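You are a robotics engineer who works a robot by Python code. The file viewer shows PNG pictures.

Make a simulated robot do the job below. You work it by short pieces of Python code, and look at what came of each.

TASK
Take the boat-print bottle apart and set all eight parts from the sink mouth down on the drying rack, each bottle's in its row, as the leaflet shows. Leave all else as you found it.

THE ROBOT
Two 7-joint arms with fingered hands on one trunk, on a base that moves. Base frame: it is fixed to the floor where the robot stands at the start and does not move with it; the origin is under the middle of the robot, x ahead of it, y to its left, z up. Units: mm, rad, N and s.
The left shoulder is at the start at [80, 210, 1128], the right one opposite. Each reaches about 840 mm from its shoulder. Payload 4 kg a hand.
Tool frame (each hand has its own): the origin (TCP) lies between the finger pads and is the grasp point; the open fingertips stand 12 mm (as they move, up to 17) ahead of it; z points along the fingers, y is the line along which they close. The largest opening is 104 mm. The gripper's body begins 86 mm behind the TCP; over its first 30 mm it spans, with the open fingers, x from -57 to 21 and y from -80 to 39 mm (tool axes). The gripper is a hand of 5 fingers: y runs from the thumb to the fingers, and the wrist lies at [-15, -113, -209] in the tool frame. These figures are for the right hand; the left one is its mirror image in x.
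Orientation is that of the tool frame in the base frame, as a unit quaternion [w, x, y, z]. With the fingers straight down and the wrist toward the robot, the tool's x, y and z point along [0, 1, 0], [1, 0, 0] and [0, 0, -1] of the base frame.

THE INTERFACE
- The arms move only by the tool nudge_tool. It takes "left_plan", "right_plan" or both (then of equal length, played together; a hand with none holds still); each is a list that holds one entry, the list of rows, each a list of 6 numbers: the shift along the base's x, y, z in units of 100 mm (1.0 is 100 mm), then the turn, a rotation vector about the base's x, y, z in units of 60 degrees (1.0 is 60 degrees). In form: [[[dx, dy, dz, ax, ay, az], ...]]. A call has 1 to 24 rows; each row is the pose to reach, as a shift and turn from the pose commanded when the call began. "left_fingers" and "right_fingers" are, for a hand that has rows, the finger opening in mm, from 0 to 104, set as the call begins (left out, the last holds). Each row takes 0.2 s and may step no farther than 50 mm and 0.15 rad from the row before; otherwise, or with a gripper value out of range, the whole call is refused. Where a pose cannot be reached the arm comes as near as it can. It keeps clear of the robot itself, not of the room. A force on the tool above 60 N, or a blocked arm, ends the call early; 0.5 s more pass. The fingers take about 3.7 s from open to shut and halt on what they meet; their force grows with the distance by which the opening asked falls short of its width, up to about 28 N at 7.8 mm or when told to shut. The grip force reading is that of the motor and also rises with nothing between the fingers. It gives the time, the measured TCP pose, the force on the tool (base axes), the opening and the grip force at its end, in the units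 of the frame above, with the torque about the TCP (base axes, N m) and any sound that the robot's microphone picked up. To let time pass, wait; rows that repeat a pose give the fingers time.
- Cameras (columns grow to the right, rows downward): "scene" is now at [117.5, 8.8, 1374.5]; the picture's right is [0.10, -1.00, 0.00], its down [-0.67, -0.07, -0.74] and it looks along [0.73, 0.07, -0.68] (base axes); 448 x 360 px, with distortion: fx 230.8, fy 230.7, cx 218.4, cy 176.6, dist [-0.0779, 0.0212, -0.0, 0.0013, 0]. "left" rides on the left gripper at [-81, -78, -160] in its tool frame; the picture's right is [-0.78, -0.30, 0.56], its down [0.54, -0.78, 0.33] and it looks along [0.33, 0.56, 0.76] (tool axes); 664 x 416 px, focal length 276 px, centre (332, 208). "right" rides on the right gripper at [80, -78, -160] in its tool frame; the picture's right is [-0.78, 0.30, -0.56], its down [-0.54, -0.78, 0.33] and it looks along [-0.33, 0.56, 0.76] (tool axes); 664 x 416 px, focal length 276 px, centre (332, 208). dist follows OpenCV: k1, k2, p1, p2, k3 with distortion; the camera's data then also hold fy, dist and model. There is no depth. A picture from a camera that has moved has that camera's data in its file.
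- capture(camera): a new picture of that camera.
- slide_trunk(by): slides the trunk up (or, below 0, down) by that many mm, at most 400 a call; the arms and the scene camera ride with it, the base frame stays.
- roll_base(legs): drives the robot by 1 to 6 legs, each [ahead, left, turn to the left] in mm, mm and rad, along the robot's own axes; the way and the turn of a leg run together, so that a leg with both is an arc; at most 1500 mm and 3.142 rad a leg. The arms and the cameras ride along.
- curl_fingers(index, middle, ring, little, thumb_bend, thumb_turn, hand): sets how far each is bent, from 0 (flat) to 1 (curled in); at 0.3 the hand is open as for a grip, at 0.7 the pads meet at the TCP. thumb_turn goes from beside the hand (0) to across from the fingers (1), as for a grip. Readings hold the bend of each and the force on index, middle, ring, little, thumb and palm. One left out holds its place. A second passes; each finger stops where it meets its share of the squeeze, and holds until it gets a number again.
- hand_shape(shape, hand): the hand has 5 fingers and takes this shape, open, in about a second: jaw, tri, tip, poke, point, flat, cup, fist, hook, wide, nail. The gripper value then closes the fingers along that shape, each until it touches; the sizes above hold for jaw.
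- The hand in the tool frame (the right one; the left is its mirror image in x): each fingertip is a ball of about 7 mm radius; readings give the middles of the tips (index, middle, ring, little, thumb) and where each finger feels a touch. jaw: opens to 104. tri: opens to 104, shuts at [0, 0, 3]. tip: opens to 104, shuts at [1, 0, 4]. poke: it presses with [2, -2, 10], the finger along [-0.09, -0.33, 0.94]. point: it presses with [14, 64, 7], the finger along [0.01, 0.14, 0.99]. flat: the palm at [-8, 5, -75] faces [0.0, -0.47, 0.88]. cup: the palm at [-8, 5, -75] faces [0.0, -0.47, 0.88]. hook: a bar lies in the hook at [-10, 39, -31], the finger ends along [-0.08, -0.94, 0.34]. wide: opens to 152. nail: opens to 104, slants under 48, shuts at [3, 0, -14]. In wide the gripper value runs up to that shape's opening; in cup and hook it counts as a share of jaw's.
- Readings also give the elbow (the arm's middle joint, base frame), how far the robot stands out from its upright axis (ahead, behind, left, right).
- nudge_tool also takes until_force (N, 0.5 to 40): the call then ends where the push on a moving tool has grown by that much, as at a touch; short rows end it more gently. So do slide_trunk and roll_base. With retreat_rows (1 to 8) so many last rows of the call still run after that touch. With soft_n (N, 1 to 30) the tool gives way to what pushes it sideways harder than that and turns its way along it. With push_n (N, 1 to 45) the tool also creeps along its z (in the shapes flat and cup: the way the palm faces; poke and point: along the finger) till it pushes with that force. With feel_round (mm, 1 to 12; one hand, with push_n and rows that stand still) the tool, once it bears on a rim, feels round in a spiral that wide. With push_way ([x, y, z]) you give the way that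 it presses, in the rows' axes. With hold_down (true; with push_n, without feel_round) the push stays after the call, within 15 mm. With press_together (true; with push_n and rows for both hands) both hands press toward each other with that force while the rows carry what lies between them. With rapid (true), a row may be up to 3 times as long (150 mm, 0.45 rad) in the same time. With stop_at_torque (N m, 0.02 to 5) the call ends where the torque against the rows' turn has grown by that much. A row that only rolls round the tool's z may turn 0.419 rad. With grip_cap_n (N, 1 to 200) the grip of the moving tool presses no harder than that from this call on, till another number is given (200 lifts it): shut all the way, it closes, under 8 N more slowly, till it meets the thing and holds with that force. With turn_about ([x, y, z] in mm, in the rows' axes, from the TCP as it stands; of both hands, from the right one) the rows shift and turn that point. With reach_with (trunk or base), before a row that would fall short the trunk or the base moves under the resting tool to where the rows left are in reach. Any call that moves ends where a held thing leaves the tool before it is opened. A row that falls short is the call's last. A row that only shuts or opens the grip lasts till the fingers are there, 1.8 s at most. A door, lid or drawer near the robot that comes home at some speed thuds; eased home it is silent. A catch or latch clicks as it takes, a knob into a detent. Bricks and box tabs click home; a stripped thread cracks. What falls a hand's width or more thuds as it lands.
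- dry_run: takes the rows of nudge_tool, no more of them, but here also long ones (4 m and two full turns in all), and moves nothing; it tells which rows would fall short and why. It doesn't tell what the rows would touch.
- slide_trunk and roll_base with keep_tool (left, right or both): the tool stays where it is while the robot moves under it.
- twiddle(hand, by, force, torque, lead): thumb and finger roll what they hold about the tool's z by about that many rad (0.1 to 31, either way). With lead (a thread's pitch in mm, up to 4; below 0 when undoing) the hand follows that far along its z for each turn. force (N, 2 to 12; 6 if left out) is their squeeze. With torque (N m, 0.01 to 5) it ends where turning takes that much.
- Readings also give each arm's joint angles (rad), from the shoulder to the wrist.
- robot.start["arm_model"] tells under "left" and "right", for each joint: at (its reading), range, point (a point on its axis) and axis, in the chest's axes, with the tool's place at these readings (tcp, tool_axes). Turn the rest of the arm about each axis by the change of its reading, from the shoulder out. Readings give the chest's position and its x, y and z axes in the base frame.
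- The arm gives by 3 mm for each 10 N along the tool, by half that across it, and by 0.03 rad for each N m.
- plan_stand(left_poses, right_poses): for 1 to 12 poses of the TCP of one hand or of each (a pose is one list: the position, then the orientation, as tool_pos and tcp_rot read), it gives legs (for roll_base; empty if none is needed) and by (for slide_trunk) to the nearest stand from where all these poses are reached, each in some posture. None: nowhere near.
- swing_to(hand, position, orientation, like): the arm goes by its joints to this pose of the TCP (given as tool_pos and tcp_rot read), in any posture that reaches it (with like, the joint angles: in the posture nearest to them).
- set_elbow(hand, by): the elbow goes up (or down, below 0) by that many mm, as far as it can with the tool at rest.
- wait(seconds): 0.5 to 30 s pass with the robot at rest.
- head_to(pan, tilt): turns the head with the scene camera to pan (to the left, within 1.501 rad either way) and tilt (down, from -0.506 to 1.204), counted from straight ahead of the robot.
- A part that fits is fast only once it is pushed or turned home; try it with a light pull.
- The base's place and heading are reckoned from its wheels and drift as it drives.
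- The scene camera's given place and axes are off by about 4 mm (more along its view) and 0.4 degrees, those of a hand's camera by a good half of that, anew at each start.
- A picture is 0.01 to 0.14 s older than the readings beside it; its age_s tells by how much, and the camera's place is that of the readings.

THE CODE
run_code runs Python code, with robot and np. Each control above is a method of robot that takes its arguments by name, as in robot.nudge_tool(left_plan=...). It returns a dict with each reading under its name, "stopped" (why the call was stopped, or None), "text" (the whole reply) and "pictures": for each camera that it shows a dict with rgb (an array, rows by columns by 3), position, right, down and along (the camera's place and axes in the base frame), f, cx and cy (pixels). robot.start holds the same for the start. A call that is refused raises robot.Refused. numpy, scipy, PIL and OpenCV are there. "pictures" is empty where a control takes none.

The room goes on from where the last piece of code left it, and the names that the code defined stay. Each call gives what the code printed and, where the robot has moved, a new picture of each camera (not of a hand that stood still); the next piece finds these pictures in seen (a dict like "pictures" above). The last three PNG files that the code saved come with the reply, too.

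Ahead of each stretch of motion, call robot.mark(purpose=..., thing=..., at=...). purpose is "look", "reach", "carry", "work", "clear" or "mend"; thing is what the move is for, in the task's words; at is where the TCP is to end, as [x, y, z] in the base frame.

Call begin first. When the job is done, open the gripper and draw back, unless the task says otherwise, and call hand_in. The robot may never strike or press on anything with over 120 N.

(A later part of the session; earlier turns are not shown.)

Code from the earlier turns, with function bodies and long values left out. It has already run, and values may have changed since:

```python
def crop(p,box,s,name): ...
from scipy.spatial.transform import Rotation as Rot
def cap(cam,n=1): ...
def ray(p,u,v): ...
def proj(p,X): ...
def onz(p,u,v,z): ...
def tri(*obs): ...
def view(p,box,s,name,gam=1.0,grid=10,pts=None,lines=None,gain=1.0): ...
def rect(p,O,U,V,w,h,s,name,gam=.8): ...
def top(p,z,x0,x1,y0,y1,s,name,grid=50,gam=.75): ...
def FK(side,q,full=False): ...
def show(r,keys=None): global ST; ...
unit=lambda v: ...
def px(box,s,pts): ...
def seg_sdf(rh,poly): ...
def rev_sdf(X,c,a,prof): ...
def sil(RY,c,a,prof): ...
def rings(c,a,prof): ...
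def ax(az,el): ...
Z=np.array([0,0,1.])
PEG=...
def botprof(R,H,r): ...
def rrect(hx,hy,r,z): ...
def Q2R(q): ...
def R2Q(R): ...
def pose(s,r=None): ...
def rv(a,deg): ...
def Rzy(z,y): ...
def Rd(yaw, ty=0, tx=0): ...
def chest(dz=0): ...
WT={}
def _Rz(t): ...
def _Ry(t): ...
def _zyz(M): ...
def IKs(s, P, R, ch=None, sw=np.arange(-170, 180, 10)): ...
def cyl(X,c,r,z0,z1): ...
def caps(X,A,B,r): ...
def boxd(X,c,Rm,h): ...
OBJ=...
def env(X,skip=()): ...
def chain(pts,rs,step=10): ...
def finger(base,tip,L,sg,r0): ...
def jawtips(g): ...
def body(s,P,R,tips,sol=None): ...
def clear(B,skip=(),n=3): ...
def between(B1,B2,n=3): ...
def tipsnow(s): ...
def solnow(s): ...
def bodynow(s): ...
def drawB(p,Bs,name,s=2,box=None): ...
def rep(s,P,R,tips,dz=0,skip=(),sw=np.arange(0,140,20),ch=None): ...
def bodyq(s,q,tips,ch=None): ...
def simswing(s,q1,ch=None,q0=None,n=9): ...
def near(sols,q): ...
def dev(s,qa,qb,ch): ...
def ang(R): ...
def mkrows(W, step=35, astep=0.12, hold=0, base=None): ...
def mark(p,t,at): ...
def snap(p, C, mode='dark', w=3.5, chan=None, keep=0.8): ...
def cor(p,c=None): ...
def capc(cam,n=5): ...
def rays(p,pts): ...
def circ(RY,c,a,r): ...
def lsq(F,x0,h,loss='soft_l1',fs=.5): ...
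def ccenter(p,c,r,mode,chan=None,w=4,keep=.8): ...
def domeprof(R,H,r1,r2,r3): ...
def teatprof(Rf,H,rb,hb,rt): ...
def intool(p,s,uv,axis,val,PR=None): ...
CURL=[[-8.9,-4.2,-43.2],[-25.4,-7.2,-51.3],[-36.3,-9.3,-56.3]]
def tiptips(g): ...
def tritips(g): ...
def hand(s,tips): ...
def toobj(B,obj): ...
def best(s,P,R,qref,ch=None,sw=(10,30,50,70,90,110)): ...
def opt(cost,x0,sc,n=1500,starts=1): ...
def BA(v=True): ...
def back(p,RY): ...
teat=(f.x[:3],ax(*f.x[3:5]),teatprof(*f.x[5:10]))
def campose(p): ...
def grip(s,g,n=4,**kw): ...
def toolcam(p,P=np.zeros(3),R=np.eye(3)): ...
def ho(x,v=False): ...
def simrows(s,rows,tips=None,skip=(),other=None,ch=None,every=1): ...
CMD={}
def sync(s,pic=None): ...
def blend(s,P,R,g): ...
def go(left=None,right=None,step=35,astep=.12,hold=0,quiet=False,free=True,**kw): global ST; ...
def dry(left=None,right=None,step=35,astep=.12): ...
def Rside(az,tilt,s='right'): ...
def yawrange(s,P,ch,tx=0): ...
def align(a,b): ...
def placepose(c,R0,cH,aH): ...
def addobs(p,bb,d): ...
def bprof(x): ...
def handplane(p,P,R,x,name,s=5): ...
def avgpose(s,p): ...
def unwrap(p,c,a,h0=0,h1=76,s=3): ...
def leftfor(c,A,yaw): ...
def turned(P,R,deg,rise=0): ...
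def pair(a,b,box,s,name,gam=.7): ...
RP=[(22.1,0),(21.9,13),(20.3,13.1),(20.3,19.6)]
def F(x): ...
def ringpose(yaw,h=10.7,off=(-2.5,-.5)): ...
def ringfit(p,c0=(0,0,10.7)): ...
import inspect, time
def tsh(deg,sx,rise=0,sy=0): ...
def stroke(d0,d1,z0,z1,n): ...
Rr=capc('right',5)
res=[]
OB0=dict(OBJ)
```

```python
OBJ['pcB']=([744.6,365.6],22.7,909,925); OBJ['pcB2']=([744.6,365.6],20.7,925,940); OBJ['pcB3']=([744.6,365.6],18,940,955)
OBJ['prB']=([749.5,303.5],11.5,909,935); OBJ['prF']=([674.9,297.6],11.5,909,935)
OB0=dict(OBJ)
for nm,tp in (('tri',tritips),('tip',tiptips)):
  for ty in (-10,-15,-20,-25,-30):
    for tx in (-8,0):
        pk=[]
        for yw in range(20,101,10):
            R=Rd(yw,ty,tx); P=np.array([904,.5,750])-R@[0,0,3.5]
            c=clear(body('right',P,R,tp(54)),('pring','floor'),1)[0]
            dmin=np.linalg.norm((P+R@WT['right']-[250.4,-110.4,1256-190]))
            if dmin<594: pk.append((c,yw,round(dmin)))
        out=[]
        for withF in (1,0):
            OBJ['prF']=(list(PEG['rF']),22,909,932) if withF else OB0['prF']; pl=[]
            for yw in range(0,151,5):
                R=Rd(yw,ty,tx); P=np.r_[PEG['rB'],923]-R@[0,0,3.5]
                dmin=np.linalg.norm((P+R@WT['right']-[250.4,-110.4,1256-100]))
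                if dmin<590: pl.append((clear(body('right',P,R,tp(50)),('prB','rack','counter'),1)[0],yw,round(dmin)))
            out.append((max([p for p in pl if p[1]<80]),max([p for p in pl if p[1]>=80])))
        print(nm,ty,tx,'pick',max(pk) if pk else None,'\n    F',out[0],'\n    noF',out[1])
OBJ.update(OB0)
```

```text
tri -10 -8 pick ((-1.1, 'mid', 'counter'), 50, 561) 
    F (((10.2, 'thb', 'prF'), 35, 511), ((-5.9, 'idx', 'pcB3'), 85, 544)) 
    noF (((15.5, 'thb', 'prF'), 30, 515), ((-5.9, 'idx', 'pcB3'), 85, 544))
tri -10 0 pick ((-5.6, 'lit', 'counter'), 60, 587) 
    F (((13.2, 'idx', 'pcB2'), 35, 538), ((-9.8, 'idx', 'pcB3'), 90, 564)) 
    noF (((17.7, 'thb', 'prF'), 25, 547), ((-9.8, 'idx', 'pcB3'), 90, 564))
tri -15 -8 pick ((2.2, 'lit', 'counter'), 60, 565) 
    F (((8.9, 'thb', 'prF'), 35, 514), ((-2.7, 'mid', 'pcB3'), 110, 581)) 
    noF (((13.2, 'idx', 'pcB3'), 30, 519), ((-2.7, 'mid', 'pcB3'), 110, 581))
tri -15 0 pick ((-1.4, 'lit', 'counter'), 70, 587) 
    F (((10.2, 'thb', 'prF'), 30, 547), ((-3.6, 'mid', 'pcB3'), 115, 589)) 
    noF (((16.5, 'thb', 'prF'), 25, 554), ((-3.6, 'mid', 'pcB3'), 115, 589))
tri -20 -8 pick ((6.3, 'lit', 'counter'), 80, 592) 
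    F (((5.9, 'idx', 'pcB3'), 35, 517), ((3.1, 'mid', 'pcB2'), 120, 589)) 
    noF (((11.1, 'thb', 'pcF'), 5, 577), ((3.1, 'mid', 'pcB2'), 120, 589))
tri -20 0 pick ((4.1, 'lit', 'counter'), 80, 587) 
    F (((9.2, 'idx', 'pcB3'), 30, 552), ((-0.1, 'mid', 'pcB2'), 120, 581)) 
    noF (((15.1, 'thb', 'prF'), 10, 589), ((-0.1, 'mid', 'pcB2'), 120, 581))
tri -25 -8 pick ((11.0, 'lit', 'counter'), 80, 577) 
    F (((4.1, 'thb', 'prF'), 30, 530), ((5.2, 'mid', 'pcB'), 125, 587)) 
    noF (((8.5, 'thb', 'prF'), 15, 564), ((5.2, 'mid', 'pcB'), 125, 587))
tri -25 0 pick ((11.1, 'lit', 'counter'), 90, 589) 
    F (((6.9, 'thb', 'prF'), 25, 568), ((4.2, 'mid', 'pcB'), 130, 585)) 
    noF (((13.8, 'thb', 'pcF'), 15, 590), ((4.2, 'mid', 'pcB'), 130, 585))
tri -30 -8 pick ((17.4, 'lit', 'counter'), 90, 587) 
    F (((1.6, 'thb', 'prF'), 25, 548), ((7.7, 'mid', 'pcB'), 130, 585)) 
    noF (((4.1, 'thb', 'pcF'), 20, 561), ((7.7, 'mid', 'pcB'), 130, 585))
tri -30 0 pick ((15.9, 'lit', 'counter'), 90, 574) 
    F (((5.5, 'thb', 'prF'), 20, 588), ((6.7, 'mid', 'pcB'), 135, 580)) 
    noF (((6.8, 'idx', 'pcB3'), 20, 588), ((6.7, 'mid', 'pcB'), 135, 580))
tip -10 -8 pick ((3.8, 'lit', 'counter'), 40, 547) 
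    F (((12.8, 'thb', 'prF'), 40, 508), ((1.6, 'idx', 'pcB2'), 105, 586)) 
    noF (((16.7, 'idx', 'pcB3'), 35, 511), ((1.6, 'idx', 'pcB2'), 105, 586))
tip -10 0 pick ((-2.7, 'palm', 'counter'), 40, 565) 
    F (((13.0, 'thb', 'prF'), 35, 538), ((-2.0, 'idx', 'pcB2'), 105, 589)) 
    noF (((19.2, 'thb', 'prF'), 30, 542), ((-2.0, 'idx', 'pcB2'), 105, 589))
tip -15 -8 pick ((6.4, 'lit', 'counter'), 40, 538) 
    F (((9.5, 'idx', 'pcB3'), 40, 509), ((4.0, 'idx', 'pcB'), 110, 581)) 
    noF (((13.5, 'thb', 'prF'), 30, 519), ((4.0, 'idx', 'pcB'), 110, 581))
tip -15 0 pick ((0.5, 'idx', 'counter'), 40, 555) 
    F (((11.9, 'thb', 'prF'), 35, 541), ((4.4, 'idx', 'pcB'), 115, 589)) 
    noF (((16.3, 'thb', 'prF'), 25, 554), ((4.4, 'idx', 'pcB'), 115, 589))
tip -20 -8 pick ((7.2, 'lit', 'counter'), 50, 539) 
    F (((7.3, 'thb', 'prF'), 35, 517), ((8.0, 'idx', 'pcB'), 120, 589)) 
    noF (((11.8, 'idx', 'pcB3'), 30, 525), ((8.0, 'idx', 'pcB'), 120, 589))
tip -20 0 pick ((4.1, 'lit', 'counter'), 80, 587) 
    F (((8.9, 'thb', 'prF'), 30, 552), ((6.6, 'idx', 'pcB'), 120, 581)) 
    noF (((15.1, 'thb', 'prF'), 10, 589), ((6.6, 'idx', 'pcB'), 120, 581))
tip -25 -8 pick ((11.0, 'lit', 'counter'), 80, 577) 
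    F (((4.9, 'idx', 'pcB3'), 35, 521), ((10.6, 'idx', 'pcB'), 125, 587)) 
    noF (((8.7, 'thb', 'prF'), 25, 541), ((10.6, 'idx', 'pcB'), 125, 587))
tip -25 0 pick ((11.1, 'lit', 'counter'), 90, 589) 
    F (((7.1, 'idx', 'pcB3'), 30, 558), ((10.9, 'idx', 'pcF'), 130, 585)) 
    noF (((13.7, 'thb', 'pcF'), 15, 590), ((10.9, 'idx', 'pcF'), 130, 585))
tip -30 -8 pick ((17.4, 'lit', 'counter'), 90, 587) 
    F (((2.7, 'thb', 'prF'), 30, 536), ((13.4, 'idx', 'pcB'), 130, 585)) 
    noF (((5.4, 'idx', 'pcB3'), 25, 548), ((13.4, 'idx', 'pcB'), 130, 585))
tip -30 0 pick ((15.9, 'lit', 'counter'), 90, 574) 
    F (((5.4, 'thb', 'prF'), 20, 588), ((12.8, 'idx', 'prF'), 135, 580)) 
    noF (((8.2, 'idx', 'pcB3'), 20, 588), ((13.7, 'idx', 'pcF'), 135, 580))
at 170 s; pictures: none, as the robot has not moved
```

```python
P,R=CMD['left']; Pr,Rq=CMD['right']
RG=Rd(87,-31,0); PGr=np.array([904,.5,749.5])-RG@[0,0,3.5]; DZ=-160
PRE=PGr-RG[:,2]*75-[0,0,DZ]
def slerp(R0,R1,t): return Rot.from_rotvec(t*Rot.from_matrix(R1@R0.T).as_rotvec()).as_matrix()@R0
HF=np.r_[PEG['rF'],968]
WL=[(P+[0,0,46],Rd(12)),(P+[12,22,50],Rd(-2)),((P+HF)/2*[1,1,0]+[8,15,1035],Rd(-22)),(HF+[0,0,32],Rd(-43)),(HF,Rd(-43))]
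WR=[(Pr,Rq),(Pr-Rq[:,2]*52+[0,0,5],Rq),([700,70,1005],slerp(Rq,RG,.3)),([810,15,1000],slerp(Rq,RG,.75)),(PRE,RG)]
rows,plan=mkrows({'left':WL,'right':WR},[8,22,35,35,25],.24,0,CMD); print(len(rows['left']))
simrows('left',rows['left'],skip=('bteat','bbottle'),every=2)
simrows('right',rows['right'],tips=jawtips(74),every=1)
_=dry(left=WL,right=WR,step=[8,22,35,35,25],astep=.24)
```

```text
19
0 [ 615.  177. 1018.] sw 95 [ 0.37  1.59 -1.69  1.92  0.97 -1.74  2.01] dq 0.05 mg 0.27 [(98.9, 'mid', 'rack'), (105.0, 'idx', 'counter')] 
2 [ 615.  177. 1033.] sw 95 [ 0.41  1.62 -1.65  1.96  0.98 -1.69  1.9 ] dq 0.06 mg 0.31 [(114.0, 'mid', 'rack'), (120.3, 'idx', 'counter')] 
4 [ 615.  177. 1048.] sw 95 [ 0.46  1.65 -1.61  1.99  1.   -1.65  1.79] dq 0.06 mg 0.36 [(129.2, 'mid', 'rack'), (135.6, 'idx', 'counter')] 
6 [ 619.  184. 1057.] sw 95 [ 0.55  1.67 -1.58  2.02  1.01 -1.54  1.62] dq 0.11 mg 0.46 [(137.7, 'mid', 'rack'), (144.6, 'idx', 'counter')] 
8 [ 627.  199. 1060.] sw 95 [ 0.68  1.67 -1.57  2.04  1.03 -1.38  1.39] dq 0.12 mg 0.49 [(139.5, 'mid', 'prF'), (139.6, 'idx', 'rack')] 
10 [ 644.  234. 1043.] sw 95 [ 0.89  1.64 -1.62  2.    1.08 -1.09  0.99] dq 0.21 mg 0.52 [(108.7, 'mid', 'prF'), (111.5, 'mid', 'pcF')] 
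12 [ 658.  264. 1026.] sw 95 [ 1.01  1.61 -1.67  1.9   1.25 -0.89  0.55] dq 0.20 mg 0.56 [(73.7, 'thb', 'pcF'), (84.3, 'mid', 'prF')] 
14 [ 669.  286. 1009.] sw 95 [ 1.05  1.57 -1.71  1.78  1.48 -0.79  0.1 ] dq 0.23 mg 0.59 [(38.9, 'thb', 'pcF'), (64.1, 'thb', 'prF')] 
16 [675. 298. 989.] sw 90 [ 1.07  1.47 -1.69  1.7   1.54 -0.83 -0.14] dq 0.02 mg 0.69 [(16.1, 'thb', 'pcF'), (44.4, 'idx', 'prF')] 
18 [675. 298. 968.] sw 90 [ 1.07  1.43 -1.73  1.69  1.5  -0.79 -0.15] dq 0.02 mg 0.73 [(12.6, 'thb', 'pcF'), (24.2, 'idx', 'prF')] 
0 [611. 183. 950.] sw 20 [ 0.62  0.32 -1.04  1.41  1.58 -0.91  0.  ] dq 0.02 mg 1.09 [(4.1, 'lit', 'counter'), (6.6, 'mid', 'bbottle')] 
1 [611. 183. 950.] sw 20 [ 0.62  0.32 -1.04  1.41  1.58 -0.91  0.  ] dq 0.00 mg 1.09 [(4.1, 'lit', 'counter'), (6.6, 'mid', 'bbottle')] 
2 [611. 183. 950.] sw 20 [ 0.62  0.32 -1.04  1.41  1.58 -0.91  0.  ] dq 0.00 mg 1.09 [(4.1, 'lit', 'counter'), (6.6, 'mid', 'bbottle')] 
3 [611. 183. 950.] sw 20 [ 0.62  0.32 -1.04  1.41  1.58 -0.91  0.  ] dq 0.00 mg 1.09 [(4.1, 'lit', 'counter'), (6.6, 'mid', 'bbottle')] 
4 [611. 183. 950.] sw 20 [ 0.62  0.32 -1.04  1.41  1.58 -0.91  0.  ] dq 0.00 mg 1.09 [(4.1, 'lit', 'counter'), (6.6, 'mid', 'bbottle')] 
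5 [611. 183. 950.] sw 20 [ 0.62  0.32 -1.04  1.41  1.58 -0.91  0.  ] dq 0.00 mg 1.09 [(4.1, 'lit', 'counter'), (6.6, 'mid', 'bbottle')] 
6 [617. 167. 956.] sw 20 [ 0.64  0.33 -1.    1.41  1.58 -0.96  0.01] dq 0.05 mg 1.04 [(6.5, 'idx', 'bbottle'), (10.1, 'lit', 'counter')] 
7 [623. 151. 962.] sw 20 [ 0.65  0.34 -0.97  1.41  1.59 -1.01  0.02] dq 0.05 mg 0.99 [(11.7, 'idx', 'bbottle'), (18.2, 'lit', 'counter')] 
8 [630. 136. 968.] sw 20 [ 0.66  0.36 -0.93  1.41  1.59 -1.06  0.02] dq 0.05 mg 0.94 [(21.5, 'idx', 'bbottle'), (32.4, 'lit', 'counter')] 
9 [653. 114. 980.] sw 25 [ 0.61  0.5  -0.87  1.36  1.59 -1.13 -0.07] dq 0.15 mg 0.87 [(42.8, 'thb', 'bbottle'), (51.9, 'fore', 'counter')] 
10 [677.  92. 993.] sw 30 [ 0.58  0.65 -0.87  1.31  1.6  -1.19 -0.19] dq 0.15 mg 0.82 [(69.0, 'fore', 'counter'), (72.1, 'thb', 'bbottle')] 
11 [ 700.   70. 1005.] sw 35 [ 0.57  0.79 -0.88  1.24  1.62 -1.23 -0.32] dq 0.14 mg 0.78 [(88.0, 'fore', 'counter'), (106.0, 'thb', 'bbottle')] 
12 [ 728.   56. 1004.] sw 40 [ 0.53  0.91 -0.91  1.15  1.62 -1.23 -0.5 ] dq 0.18 mg 0.78 [(105.6, 'fore', 'counter'), (124.1, 'palm', 'tap')] 
13 [ 755.   42. 1002.] sw 45 [ 0.51  1.01 -0.95  1.07  1.62 -1.21 -0.69] dq 0.19 mg 0.79 [(98.8, 'palm', 'tap'), (126.1, 'fore', 'counter')] 
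14 [ 782.   29. 1001.] sw 50 [ 0.48  1.1  -1.01  1.01  1.62 -1.18 -0.88] dq 0.19 mg 0.83 [(78.3, 'palm', 'tap'), (132.0, 'idx', 'leaflet')] 
15 [ 810.   15. 1000.] sw 50 [ 0.45  1.14 -0.99  0.96  1.54 -1.17 -1.06] dq 0.19 mg 0.84 [(62.2, 'palm', 'tap'), (134.5, 'idx', 'leaflet')] 
16 [828.  11. 992.] sw 50 [ 0.42  1.14 -0.99  0.94  1.47 -1.13 -1.19] dq 0.13 mg 0.88 [(59.2, 'palm', 'tap'), (127.2, 'rng', 'counter')] 
17 [846.   7. 985.] sw 50 [ 0.4   1.13 -0.99  0.93  1.4  -1.08 -1.33] dq 0.13 mg 0.89 [(57.9, 'palm', 'tap'), (113.5, 'rng', 'counter')] 
18 [864.   3. 977.] sw 50 [ 0.38  1.12 -0.99  0.91  1.34 -1.01 -1.46] dq 0.14 mg 0.88 [(58.3, 'palm', 'tap'), (97.4, 'mid', 'counter')] 
19 rows: ['every row is in reach']
at 170 s; pictures: scene
```

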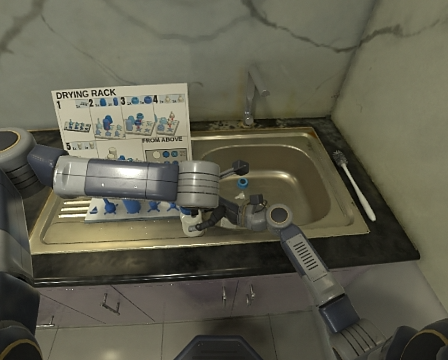

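```python
r=go(left=WL[:1],right=WR[:1],step=7,right_fingers=76)
Rr=capc('right',5); view(Rr,(170,110,420,330),4,'b.png',gam=.8,grid=10)
L=capc('left',5); view(L,(260,170,460,340),5,'a.png',gam=.7,grid=10)
```

```text
stopped: None t 172.2
left pos [614.5, 177.0, 1056.7] rot [-0.003, 0.629, 0.778, -0.001] F [-0.3, -0.7, 0.3] T [-0.05, 0.01, 0.02] gap 34.5 grip 8.7 ff [3.6, 5.0, 0.0, 0.0, 8.4, 0.0] q [0.485, 1.653, -1.581, 2.012, 1.007, -1.639, 1.726] elb [504.1, 465.2, 1280.8]
right pos [611.8, 183.2, 949.6] rot [-0.506, 0.443, 0.657, 0.342] F [-0.1, 0.4, 0.0] T [0.02, -0.02, 0.0] gap 78.2 grip 0.1 ff [0.0, 0.0, 0.0, 0.1, 0.0, 0.1] q [0.616, 0.307, -1.03, 1.421, 1.566, -0.916, 0.014] elb [307.7, -170.1, 968.6]
{'left_touch': [[-6.7, 18.5, 5.6], [8.2, 18.8, 4.5], None, None, [2.0, -22.7, 2.9]], "left joints allow a turn about the tool's z of": [4.189, -1.571], "right joints allow a turn about the tool's z of": [2.793, -1.571]}
at 172 s; pictures: scene, right, left, b.png, a.png
```

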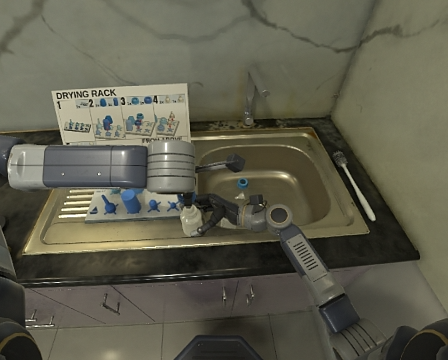

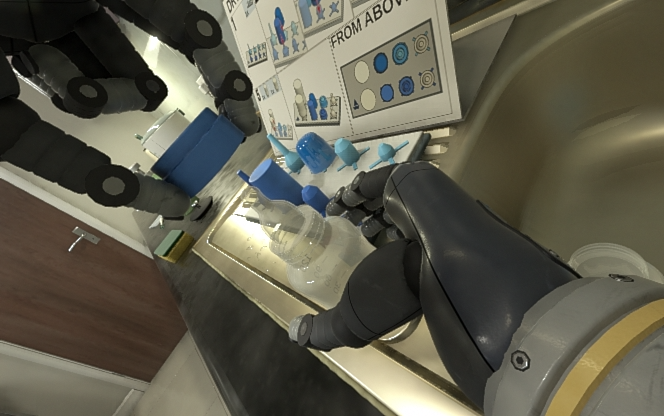

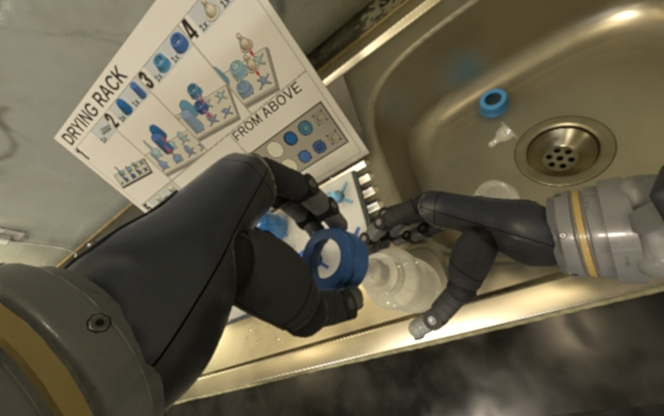

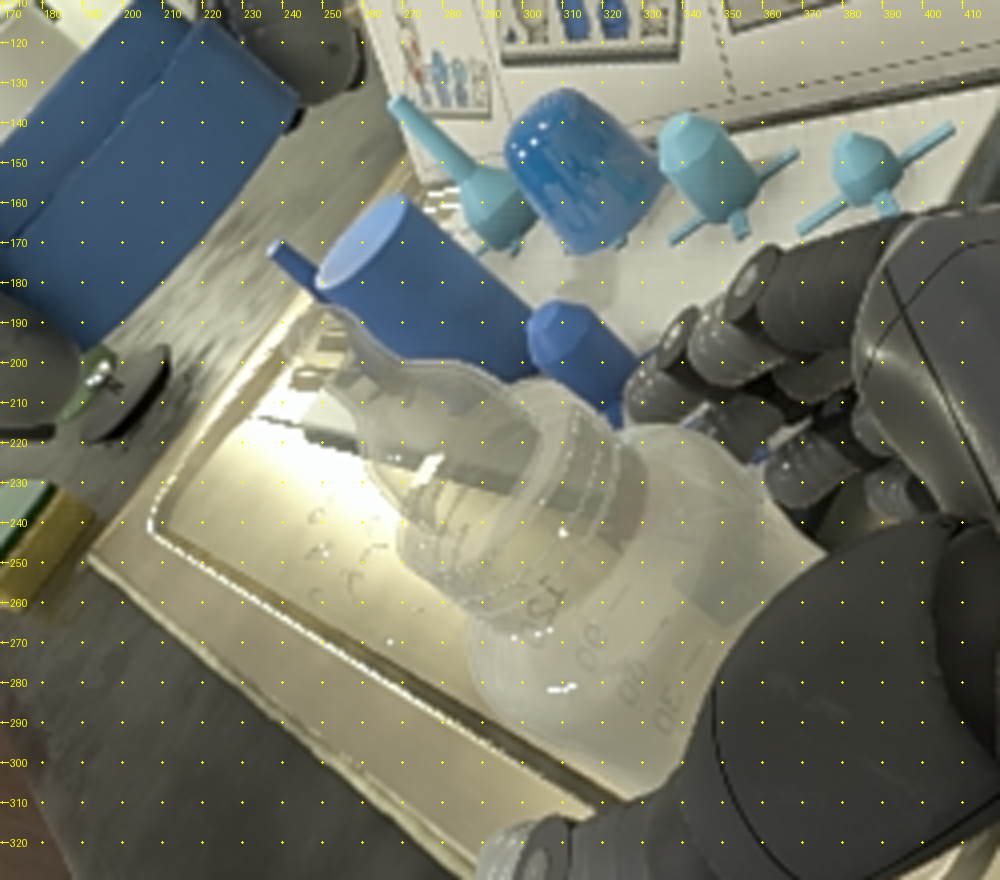

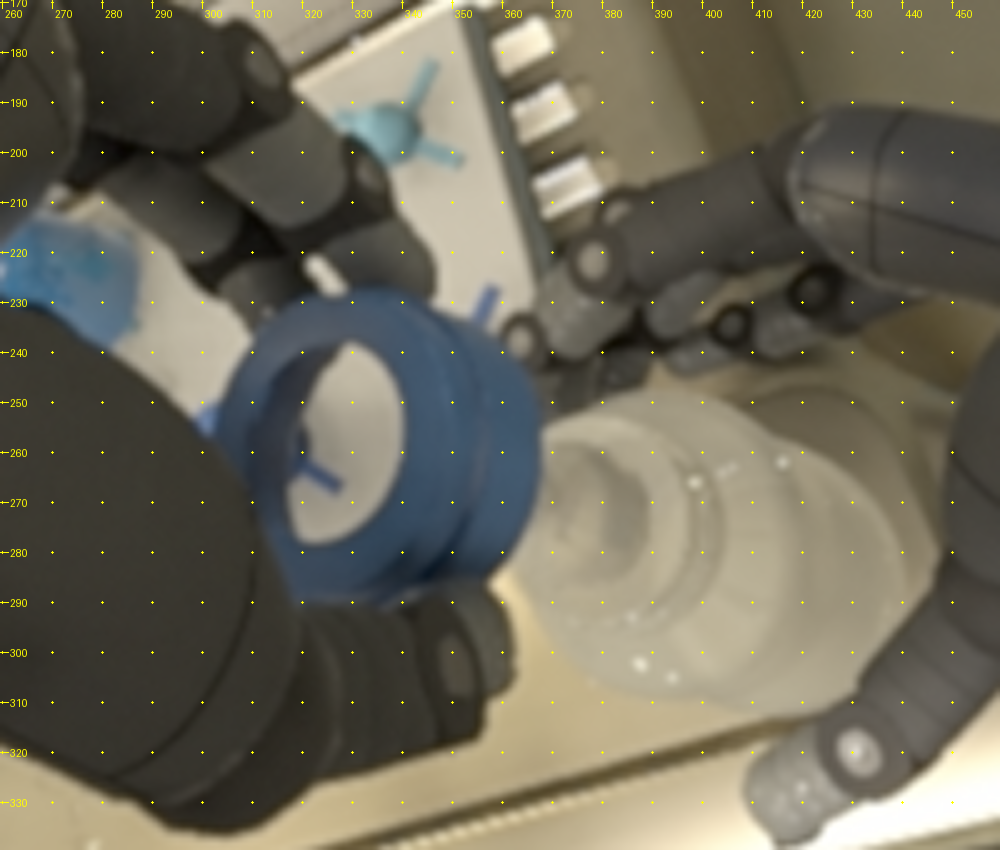

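```python
RT1,LT1=Rr,L; ST1=capc('scene',6)
def ringfit2(p,c0,a0=-Z,chan=[-1,0,1],prof=RP,hole=12.6,sec=(8,62)):
    T=toolcam(p); c=np.array(c0,float); a=np.array(a0,float); H=prof[-1][1]
    for w in (4,2,1.5):
        pts=snap(T,rings(c,a,[prof[0]])[0][:-1],'in',w,chan,1.0); d=pts-proj(T,c)[0]
        k=np.abs((np.degrees(np.arctan2(d[:,1],d[:,0]))-sec[0]+180)%360-180)<sec[1]; A=rays(T,pts[k])
        pts=snap(T,rings(c,a,[(hole,H)])[0][:-1],'out',w,chan,1.0); d=pts-proj(T,c+a*H)[0]
        k2=np.abs((np.degrees(np.arctan2(d[:,1],d[:,0]))-sec[0]+180)%360-180)<85; B=rays(T,pts[k2])
        u=unit(np.cross(a,[.3,.5,.1])); v=np.cross(a,u)
        def F(x):
            aa=unit(a+u*x[3]/50+v*x[4]/50); return np.r_[circ(A,x[:3],aa,prof[0][0]),circ(B,x[:3]+aa*H,aa,hole),((x[:3]-c0)@a0)*.5,np.cross(aa,a0)*8]
        f=lsq(F,np.r_[c,0,0],.2); c=f.x[:3]; a=unit(a+u*f.x[3]/50+v*f.x[4]/50)
    return c,a,k.sum(),k2.sum(),np.abs(f.fun).mean()
cH,aH,*q_=ringfit2(L,[1.2,-.8,10.7]); print(cH,aH,q_)
view(toolcam(L),(280,210,380,310),9,'a.png',gam=.7,grid=0,lines=rings(cH,aH,RP+[(12.6,19.6)]))
P,R=CMD['left']
view(Rr,(130,90,270,230),6,'b.png',gam=.8,grid=0,lines=rings(P+R@cH,R@aH,RP))
```

```text
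[ 0.533 -0.534 10.077] [ 0.032 -0.058 -0.998] [np.int64(18), np.int64(27), np.float64(0.21486323700907473)]
at 172 s; pictures: a.png, b.png
```

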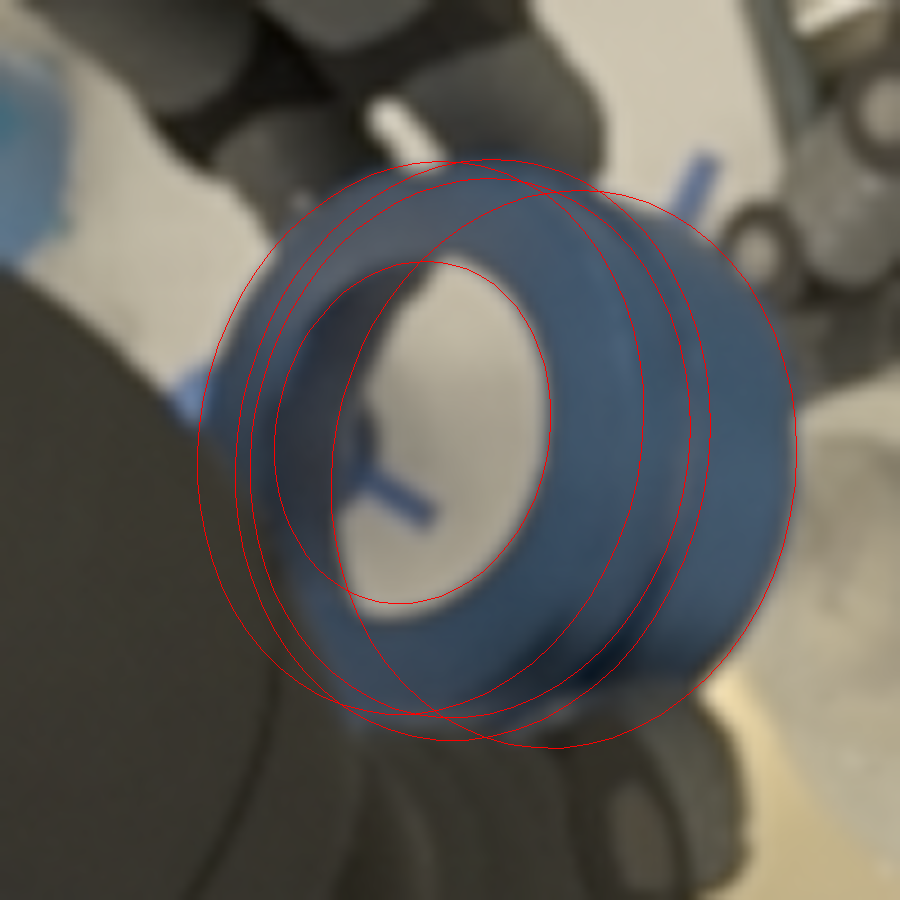

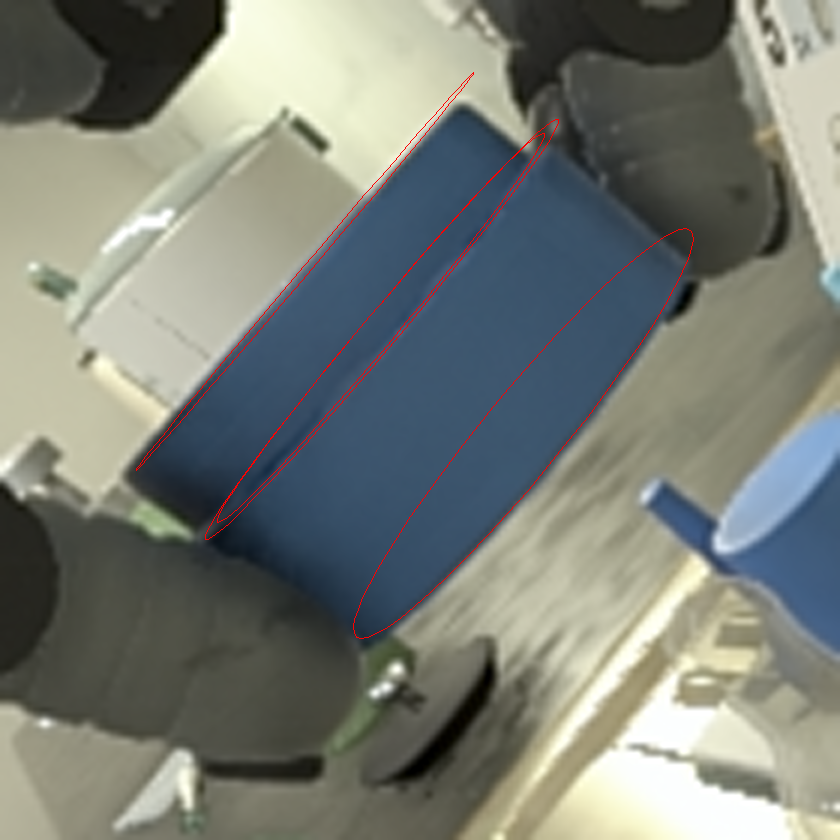

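```python
cH=np.array([.8,-.8,10.5]); aH=unit([.015,-.03,-1])
PH,RH=placepose(np.r_[PEG['rF'],952],Rd(-43),cH,aH)
WL2=WL[1:3]+[(PH+[0,0,38],RH),(PH,RH)]
r=go(left=WL2,right=WR[1:],step=[18,30,30,20],astep=.2,rapid=True)
L=capc('left',5); S=capc('scene',5); Rr=capc('right',5)
P,R=CMD['left']; print(P,campose(L)[0])
LN_=rings(np.r_[PEG['rF'],912],Z,[(11.3,0),(11.3,20),(4,26)])+rings(np.r_[(P+R@cH)[:2],912],Z,[(22,0)])
view(toolcam(L,P,R),(240,170,460,380),5,'a.png',gam=.7,grid=0,lines=LN_)
view(S,(100,140,220,240),9,'c.png',gam=.8,grid=0,lines=LN_+rings(P+R@cH,Z,RP[:1]))
```

```text
stopped: None t 175.7
left pos [675.0, 296.6, 961.2] rot [-0.019, 0.917, 0.398, 0.001] F [0.3, 0.4, 0.2] T [-0.01, 0.03, 0.0] gap 33.8 grip 8.6 ff [3.5, 4.5, 0.0, 0.0, 8.1, 0.1] q [1.051, 1.41, -1.721, 1.695, 1.436, -0.831, -0.112] elb [381.1, 579.5, 1210.7]
right pos [864.9, 2.7, 977.4] rot [0.269, 0.025, 0.963, -0.008] F [-0.4, 0.0, -0.3] T [-0.01, -0.02, 0.0] gap 78.3 grip 0.0 ff [0.0, 0.1, 0.0, 0.0, 0.1, 0.1] q [0.394, 1.121, -1.014, 0.939, 1.344, -1.007, -1.443] elb [487.5, -226.0, 1115.0]
{'left_touch': [[-7.7, 17.5, 4.8], [8.4, 19.0, 4.5], None, None, [1.1, -23.5, 3.1]], "left joints allow a turn about the tool's z of": [2.793, -2.967], "right joints allow a turn about the tool's z of": [3.665, -1.047]}
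[675.044 296.278 962.081] [675.469 296.314 961.006]
at 176 s; pictures: scene, right, left, a.png, c.png
```

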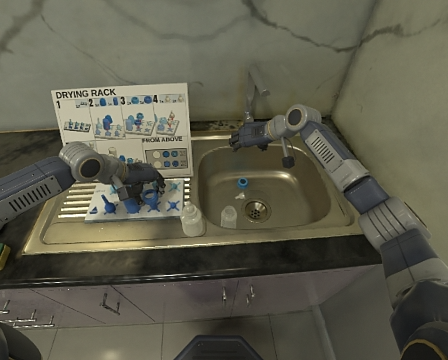

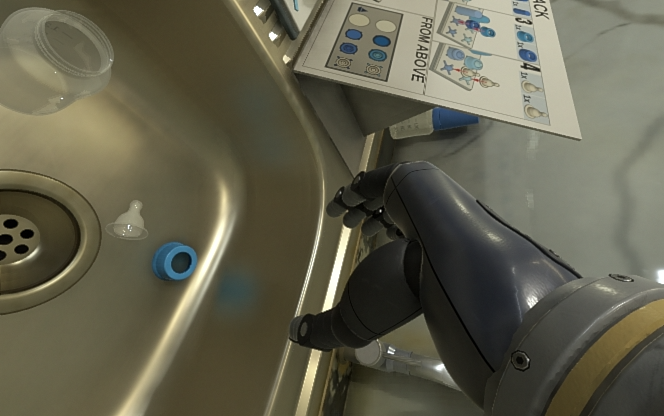

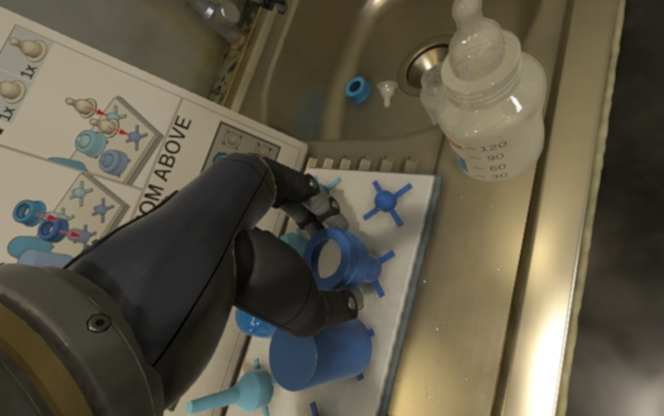

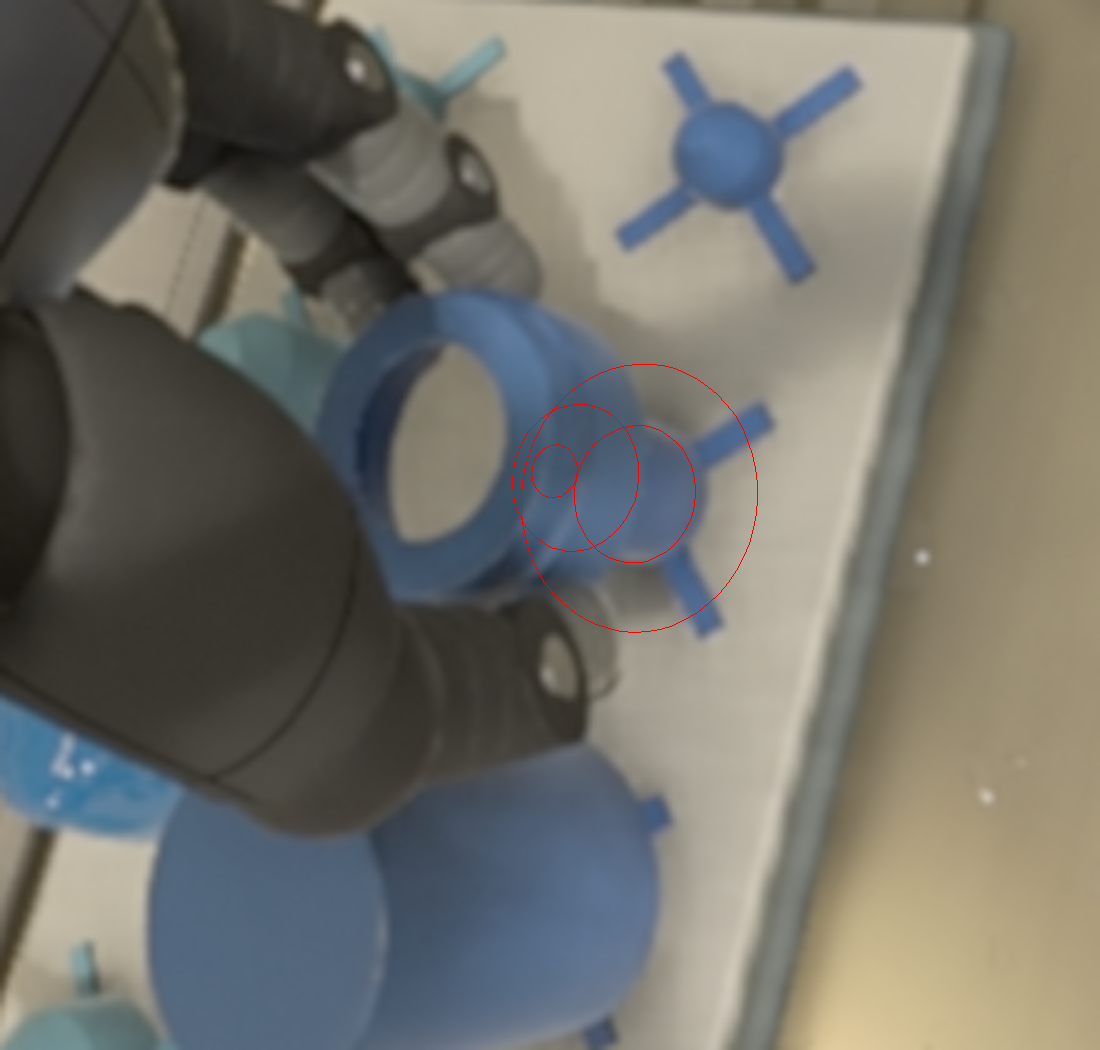

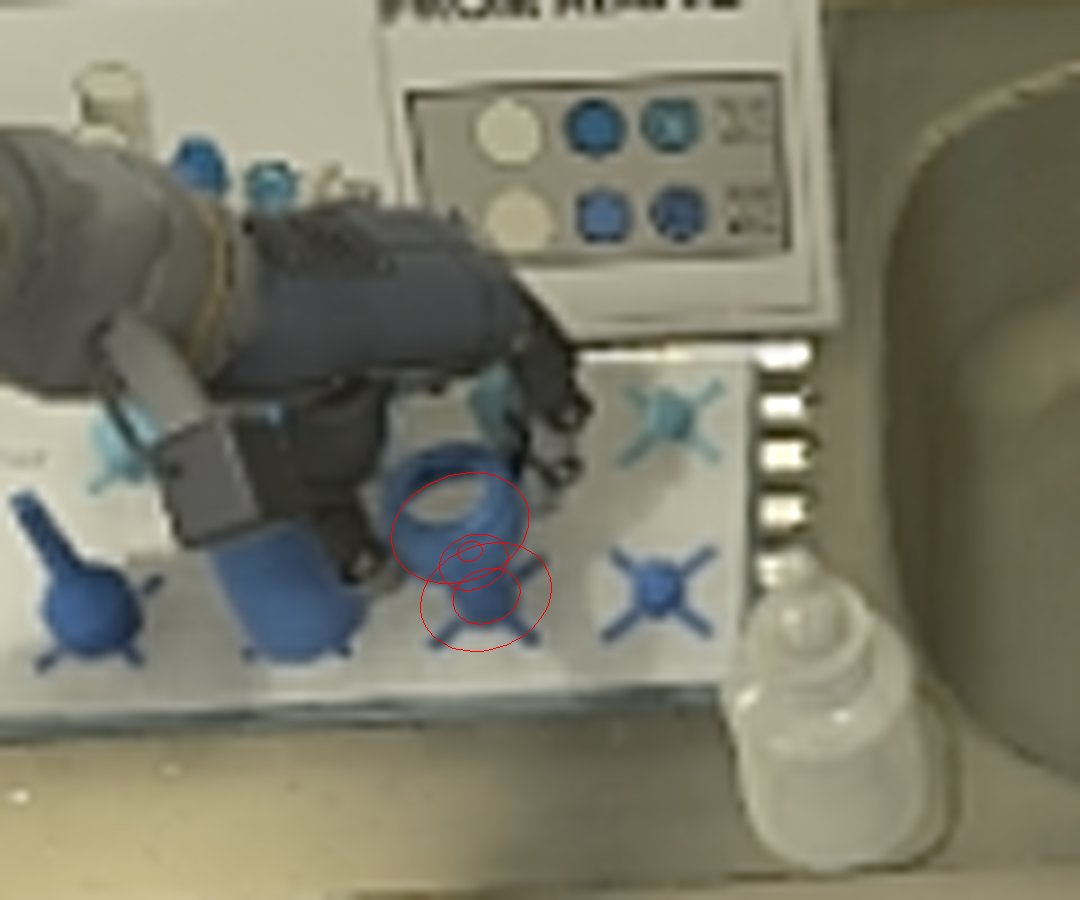

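```python
RS1,LT2,ST2=Rr,toolcam(L,P,R),S
P,R=CMD['left']
r=go(left=[(P+[0,0,-15],R),(P+[0,0,-44],R)],step=[5,4.2],free=False,until_force=2.5)
L=capc('left',5); S=capc('scene',5); P,R=CMD['left']; print(P,campose(L)[0],P+R@cH)
view(toolcam(L,P,R),(240,170,460,380),5,'a.png',gam=.7,grid=0)
```

```text
left resync, off by [0.8 0.8 5. ]
stopped: stopped in row 10 (left hand): the force on the tool changed by as much as was asked; the commanded pose now lies on the row's line, as far along as the tool got t 178.2
left pos [675.8, 297.1, 923.1] rot [-0.019, 0.917, 0.397, 0.001] F [0.4, 0.0, -0.1] T [0.0, -0.01, 0.0] gap 33.7 grip 9.5 ff [4.6, 5.3, 0.1, 0.0, 9.3, 0.1] q [1.044, 1.34, -1.791, 1.649, 1.377, -0.763, -0.131] elb [377.1, 572.4, 1190.1]
{'left_touch': [[-7.6, 18.9, 5.1], [8.3, 18.5, 4.6], None, None, [1.9, -22.8, 3.2]], "left joints allow a turn about the tool's z of": [2.793, -2.967], 'stopped in row 10 (left hand)': "the force on the tool changed by as much as was asked; the commanded pose now lies on the row's line, as far along as the tool got"}
[675.8 297.1 923.1] [675.763 297.189 921.19 ] [675.625 298.605 912.648]
at 178 s; pictures: scene, left, a.png
```

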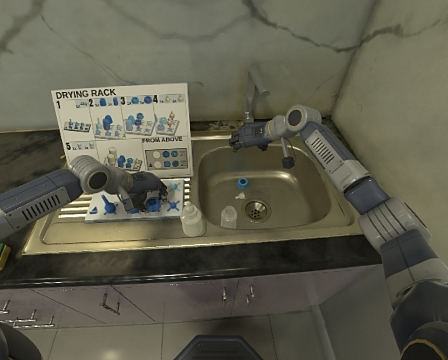

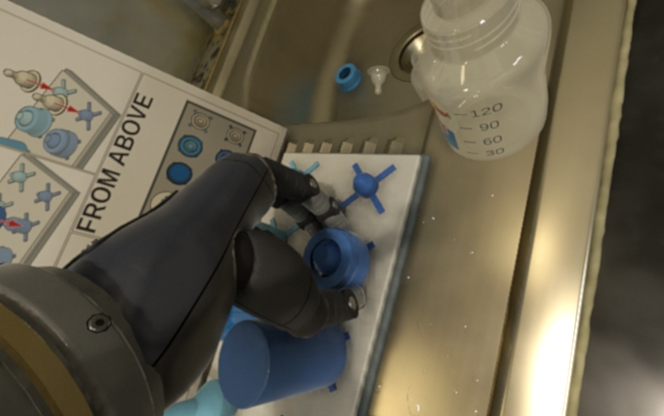

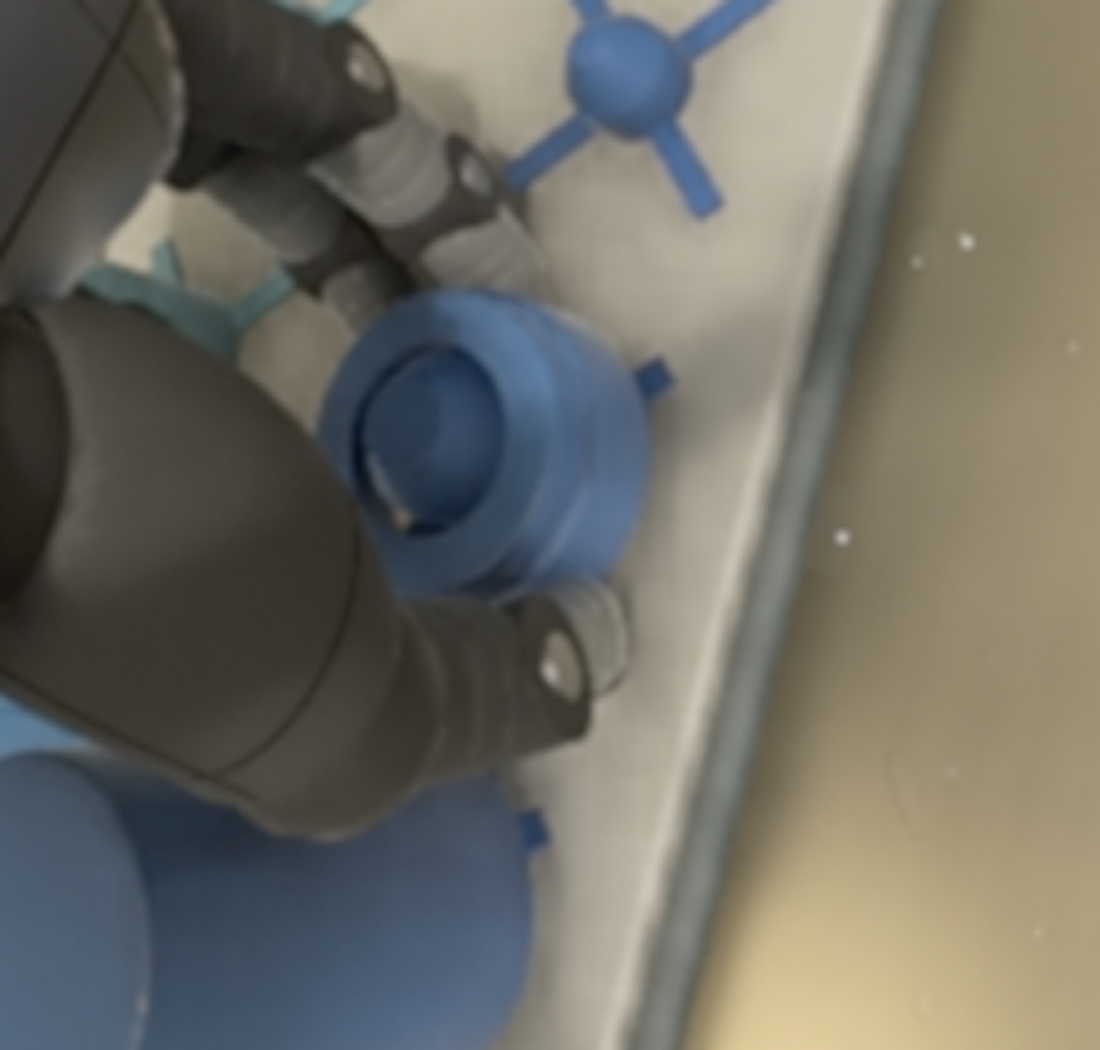

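```python
LT3=toolcam(L,P,R)
Rr=capc('right',6); print(campose(Rr)[0],CMD['right'][0]); RS1=toolcam(Rr,*CMD['right'])
PRP=[(22,0),(22,13),(20,13.1),(20,22),(12.3,22)]
view(RS1,(90,180,230,300),8,'b.png',gam=.8,grid=10,lines=rings([904,.5,739],Z,PRP)+rings(*teat)[::2])
view(RS1,(0,0,130,130),8,'c.png',gam=.7,grid=10,lines=rings([705,66,739],Z,[(27.5,2),(27.5,90),(17,116)]))
for dz in (-80,-100,-120,-140,-160):
    print(dz); rep('right',PGr,RG,tiptips(54),dz,('pring','floor'),sw=[40,70])
    R_=Rd(132,-31); rep('right',np.r_[PEG['rB'],923]-R_@[0,0,3.5],R_,tiptips(50),dz,('prB','rack'),sw=[40,70])
```

```text
[863.829   2.562 977.612] [864.007   2.641 976.971]
-80
 hand [(16.0, 'lit', 'counter'), (26.7, 'idx', 'pteat'), (93.8, 'cam', 'pbottle')]
 hand [(12.0, 'idx', 'pcF'), (12.2, 'idx', 'pcB'), (13.7, 'thb', 'counter')]
  sw 40 [-0.31  1.27 -0.73  0.51  1.42 -1.27 -1.92] mg 0.48 d 570 [ 524.  -35. 1071.] [(58.5, 'fore', 'bteat')]
  sw 40 [-0.31  1.27 -0.73  0.51 -1.72  1.27  1.22] mg 0.48 d 570 [ 524.  -35. 1071.] [(58.5, 'fore', 'bteat')]
  sw 70 [-0.24  1.38 -1.26  0.51  1.93 -1.14 -1.94] mg 0.48 d 570 [ 541.  -58. 1112.] [(74.3, 'fore', 'bteat')]
  sw 70 [-0.24  1.38 -1.26  0.51 -1.21  1.14  1.2 ] mg 0.48 d 570 [ 541.  -58. 1112.] [(74.3, 'fore', 'bteat')]
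-100
 hand [(16.0, 'lit', 'counter'), (26.7, 'idx', 'pteat'), (93.8, 'cam', 'pbottle')]
  sw 40 [ 0.09  1.1  -0.74  0.25  1.47 -0.85 -2.02] mg 0.22 d 590 [ 511. -146. 1006.] [(23.4, 'fore', 'counter')]
  sw 40 [ 0.09  1.1  -0.74  0.25 -1.67  0.85  1.12] mg 0.22 d 590 [ 511. -146. 1006.] [(23.4, 'fore', 'counter')]
  sw 70 [ 0.13  1.16 -1.27  0.25  2.   -0.79 -2.04] mg 0.22 d 590 [ 520. -163. 1029.] [(37.4, 'fore', 'counter')]
  sw 70 [ 0.13  1.16 -1.27  0.25 -1.14  0.79  1.1 ] mg 0.22 d 590 [ 520. -163. 1029.] [(37.4, 'fore', 'counter')]
 hand [(12.0, 'idx', 'pcF'), (12.2, 'idx', 'pcB'), (13.7, 'thb', 'counter')]
  sw 40 [-0.31  1.3  -0.73  0.53  1.42 -1.29 -1.89] mg 0.50 d 569 [ 527.  -36. 1059.] [(56.5, 'fore', 'bteat')]
  sw 40 [-0.31  1.3  -0.73  0.53 -1.73  1.29  1.25] mg 0.50 d 569 [ 527.  -36. 1059.] [(56.5, 'fore', 'bteat')]
  sw 70 [-0.23  1.41 -1.25  0.53  1.93 -1.16 -1.9 ] mg 0.50 d 569 [ 543.  -60. 1100.] [(72.7, 'fore', 'bteat')]
  sw 70 [-0.23  1.41 -1.25  0.53 -1.21  1.16  1.24] mg 0.50 d 569 [ 543.  -60. 1100.] [(72.7, 'fore', 'bteat')]
-120
 hand [(16.0, 'lit', 'counter'), (26.7, 'idx', 'pteat'), (93.8, 'cam', 'pbottle')]
  sw 40 [ 0.13  1.1  -0.75  0.36  1.41 -0.88 -1.93] mg 0.32 d 583 [ 508. -156.  984.] [(10.5, 'fore', 'counter')]
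  sw 40 [ 0.13  1.1  -0.75  0.36 -1.73  0.88  1.22] mg 0.32 d 583 [ 508. -156.  984.] [(10.5, 'fore', 'counter')]
  sw 70 [ 0.18  1.18 -1.29  0.36  1.93 -0.79 -1.94] mg 0.32 d 583 [ 519. -178. 1014.] [(28.5, 'fore', 'counter')]
  sw 70 [ 0.18  1.18 -1.29  0.36 -1.21  0.79  1.2 ] mg 0.32 d 583 [ 519. -178. 1014.] [(28.5, 'fore', 'counter')]
 hand [(12.0, 'idx', 'pcF'), (12.2, 'idx', 'pcB'), (13.7, 'thb', 'counter')]
  sw 40 [-0.3   1.33 -0.72  0.54  1.41 -1.32 -1.86] mg 0.51 d 567 [ 530.  -36. 1048.] [(54.3, 'fore', 'bteat')]
  sw 40 [-0.3   1.33 -0.72  0.54 -1.73  1.32  1.28] mg 0.51 d 567 [ 530.  -36. 1048.] [(54.3, 'fore', 'bteat')]
  sw 70 [-0.23  1.44 -1.24  0.54  1.92 -1.18 -1.87] mg 0.51 d 567 [ 545.  -61. 1090.] [(71.0, 'fore', 'bteat')]
  sw 70 [-0.23  1.44 -1.24  0.54 -1.22  1.18  1.27] mg 0.51 d 567 [ 545.  -61. 1090.] [(71.0, 'fore', 'bteat')]
-140
 hand [(16.0, 'lit', 'counter'), (26.7, 'idx', 'pteat'), (93.8, 'cam', 'pbottle')]
  sw 40 [ 0.16  1.1  -0.76  0.44  1.36 -0.91 -1.85] mg 0.40 d 577 [ 507. -164.  965.] [(-2.3, 'fore', 'counter')]
  sw 40 [ 0.16  1.1  -0.76  0.44 -1.78  0.91  1.29] mg 0.40 d 577 [ 507. -164.  965.] [(-2.3, 'fore', 'counter')]
  sw 70 [ 0.22  1.2  -1.3   0.44  1.88 -0.8  -1.86] mg 0.40 d 577 [ 518. -189. 1000.] [(20.4, 'fore', 'counter')]
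  sw 70 [ 0.22  1.2  -1.3   0.44 -1.26  0.8   1.29] mg 0.40 d 577 [ 518. -189. 1000.] [(20.4, 'fore', 'counter')]
 hand [(12.0, 'idx', 'pcF'), (12.2, 'idx', 'pcB'), (13.7, 'thb', 'counter')]
  sw 40 [-0.3   1.36 -0.72  0.55  1.41 -1.35 -1.83] mg 0.51 d 567 [ 533.  -35. 1037.] [(52.2, 'fore', 'bteat')]
  sw 40 [-0.3   1.36 -0.72  0.55 -1.73  1.35  1.31] mg 0.51 d 567 [ 533.  -35. 1037.] [(52.2, 'fore', 'bteat')]
  sw 70 [-0.22  1.48 -1.23  0.55  1.92 -1.21 -1.85] mg 0.51 d 567 [ 546.  -61. 1080.] [(69.1, 'fore', 'bteat')]
  sw 70 [-0.22  1.48 -1.23  0.55 -1.22  1.21  1.29] mg 0.51 d 567 [ 546.  -61. 1080.] [(69.1, 'fore', 'bteat')]
-160
 hand [(16.0, 'lit', 'counter'), (26.7, 'idx', 'pteat'), (93.8, 'cam', 'pbottle')]
  sw 40 [ 0.18  1.11 -0.76  0.5   1.33 -0.95 -1.78] mg 0.47 d 571 [ 507. -169.  948.] [(-15.2, 'fore', 'counter')]
  sw 40 [ 0.18  1.11 -0.76  0.5  -1.81  0.95  1.36] mg 0.47 d 571 [ 507. -169.  948.] [(-15.2, 'fore', 'counter')]
  sw 70 [ 0.25  1.22 -1.3   0.5   1.84 -0.82 -1.79] mg 0.47 d 571 [ 518. -197.  986.] [(11.7, 'fore', 'counter')]
  sw 70 [ 0.25  1.22 -1.3   0.5  -1.3   0.82  1.36] mg 0.47 d 571 [ 518. -197.  986.] [(11.7, 'fore', 'counter')]
 hand [(12.0, 'idx', 'pcF'), (12.2, 'idx', 'pcB'), (13.7, 'thb', 'counter')]
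  sw 40 [-0.31  1.4  -0.71  0.54  1.42 -1.37 -1.81] mg 0.51 d 567 [ 535.  -33. 1028.] [(50.2, 'fore', 'bteat')]
  sw 40 [-0.31  1.4  -0.71  0.54 -1.73  1.37  1.33] mg 0.51 d 567 [ 535.  -33. 1028.] [(50.2, 'fore', 'bteat')]
  sw 70 [-0.23  1.51 -1.22  0.54  1.92 -1.24 -1.83] mg 0.51 d 567 [ 547.  -60. 1070.] [(67.2, 'fore', 'bteat')]
  sw 70 [-0.23  1.51 -1.22  0.54 -1.22  1.24  1.32] mg 0.51 d 567 [ 547.  -60. 1070.] [(67.2, 'fore', 'bteat')]
at 178 s; pictures: b.png, c.png
```

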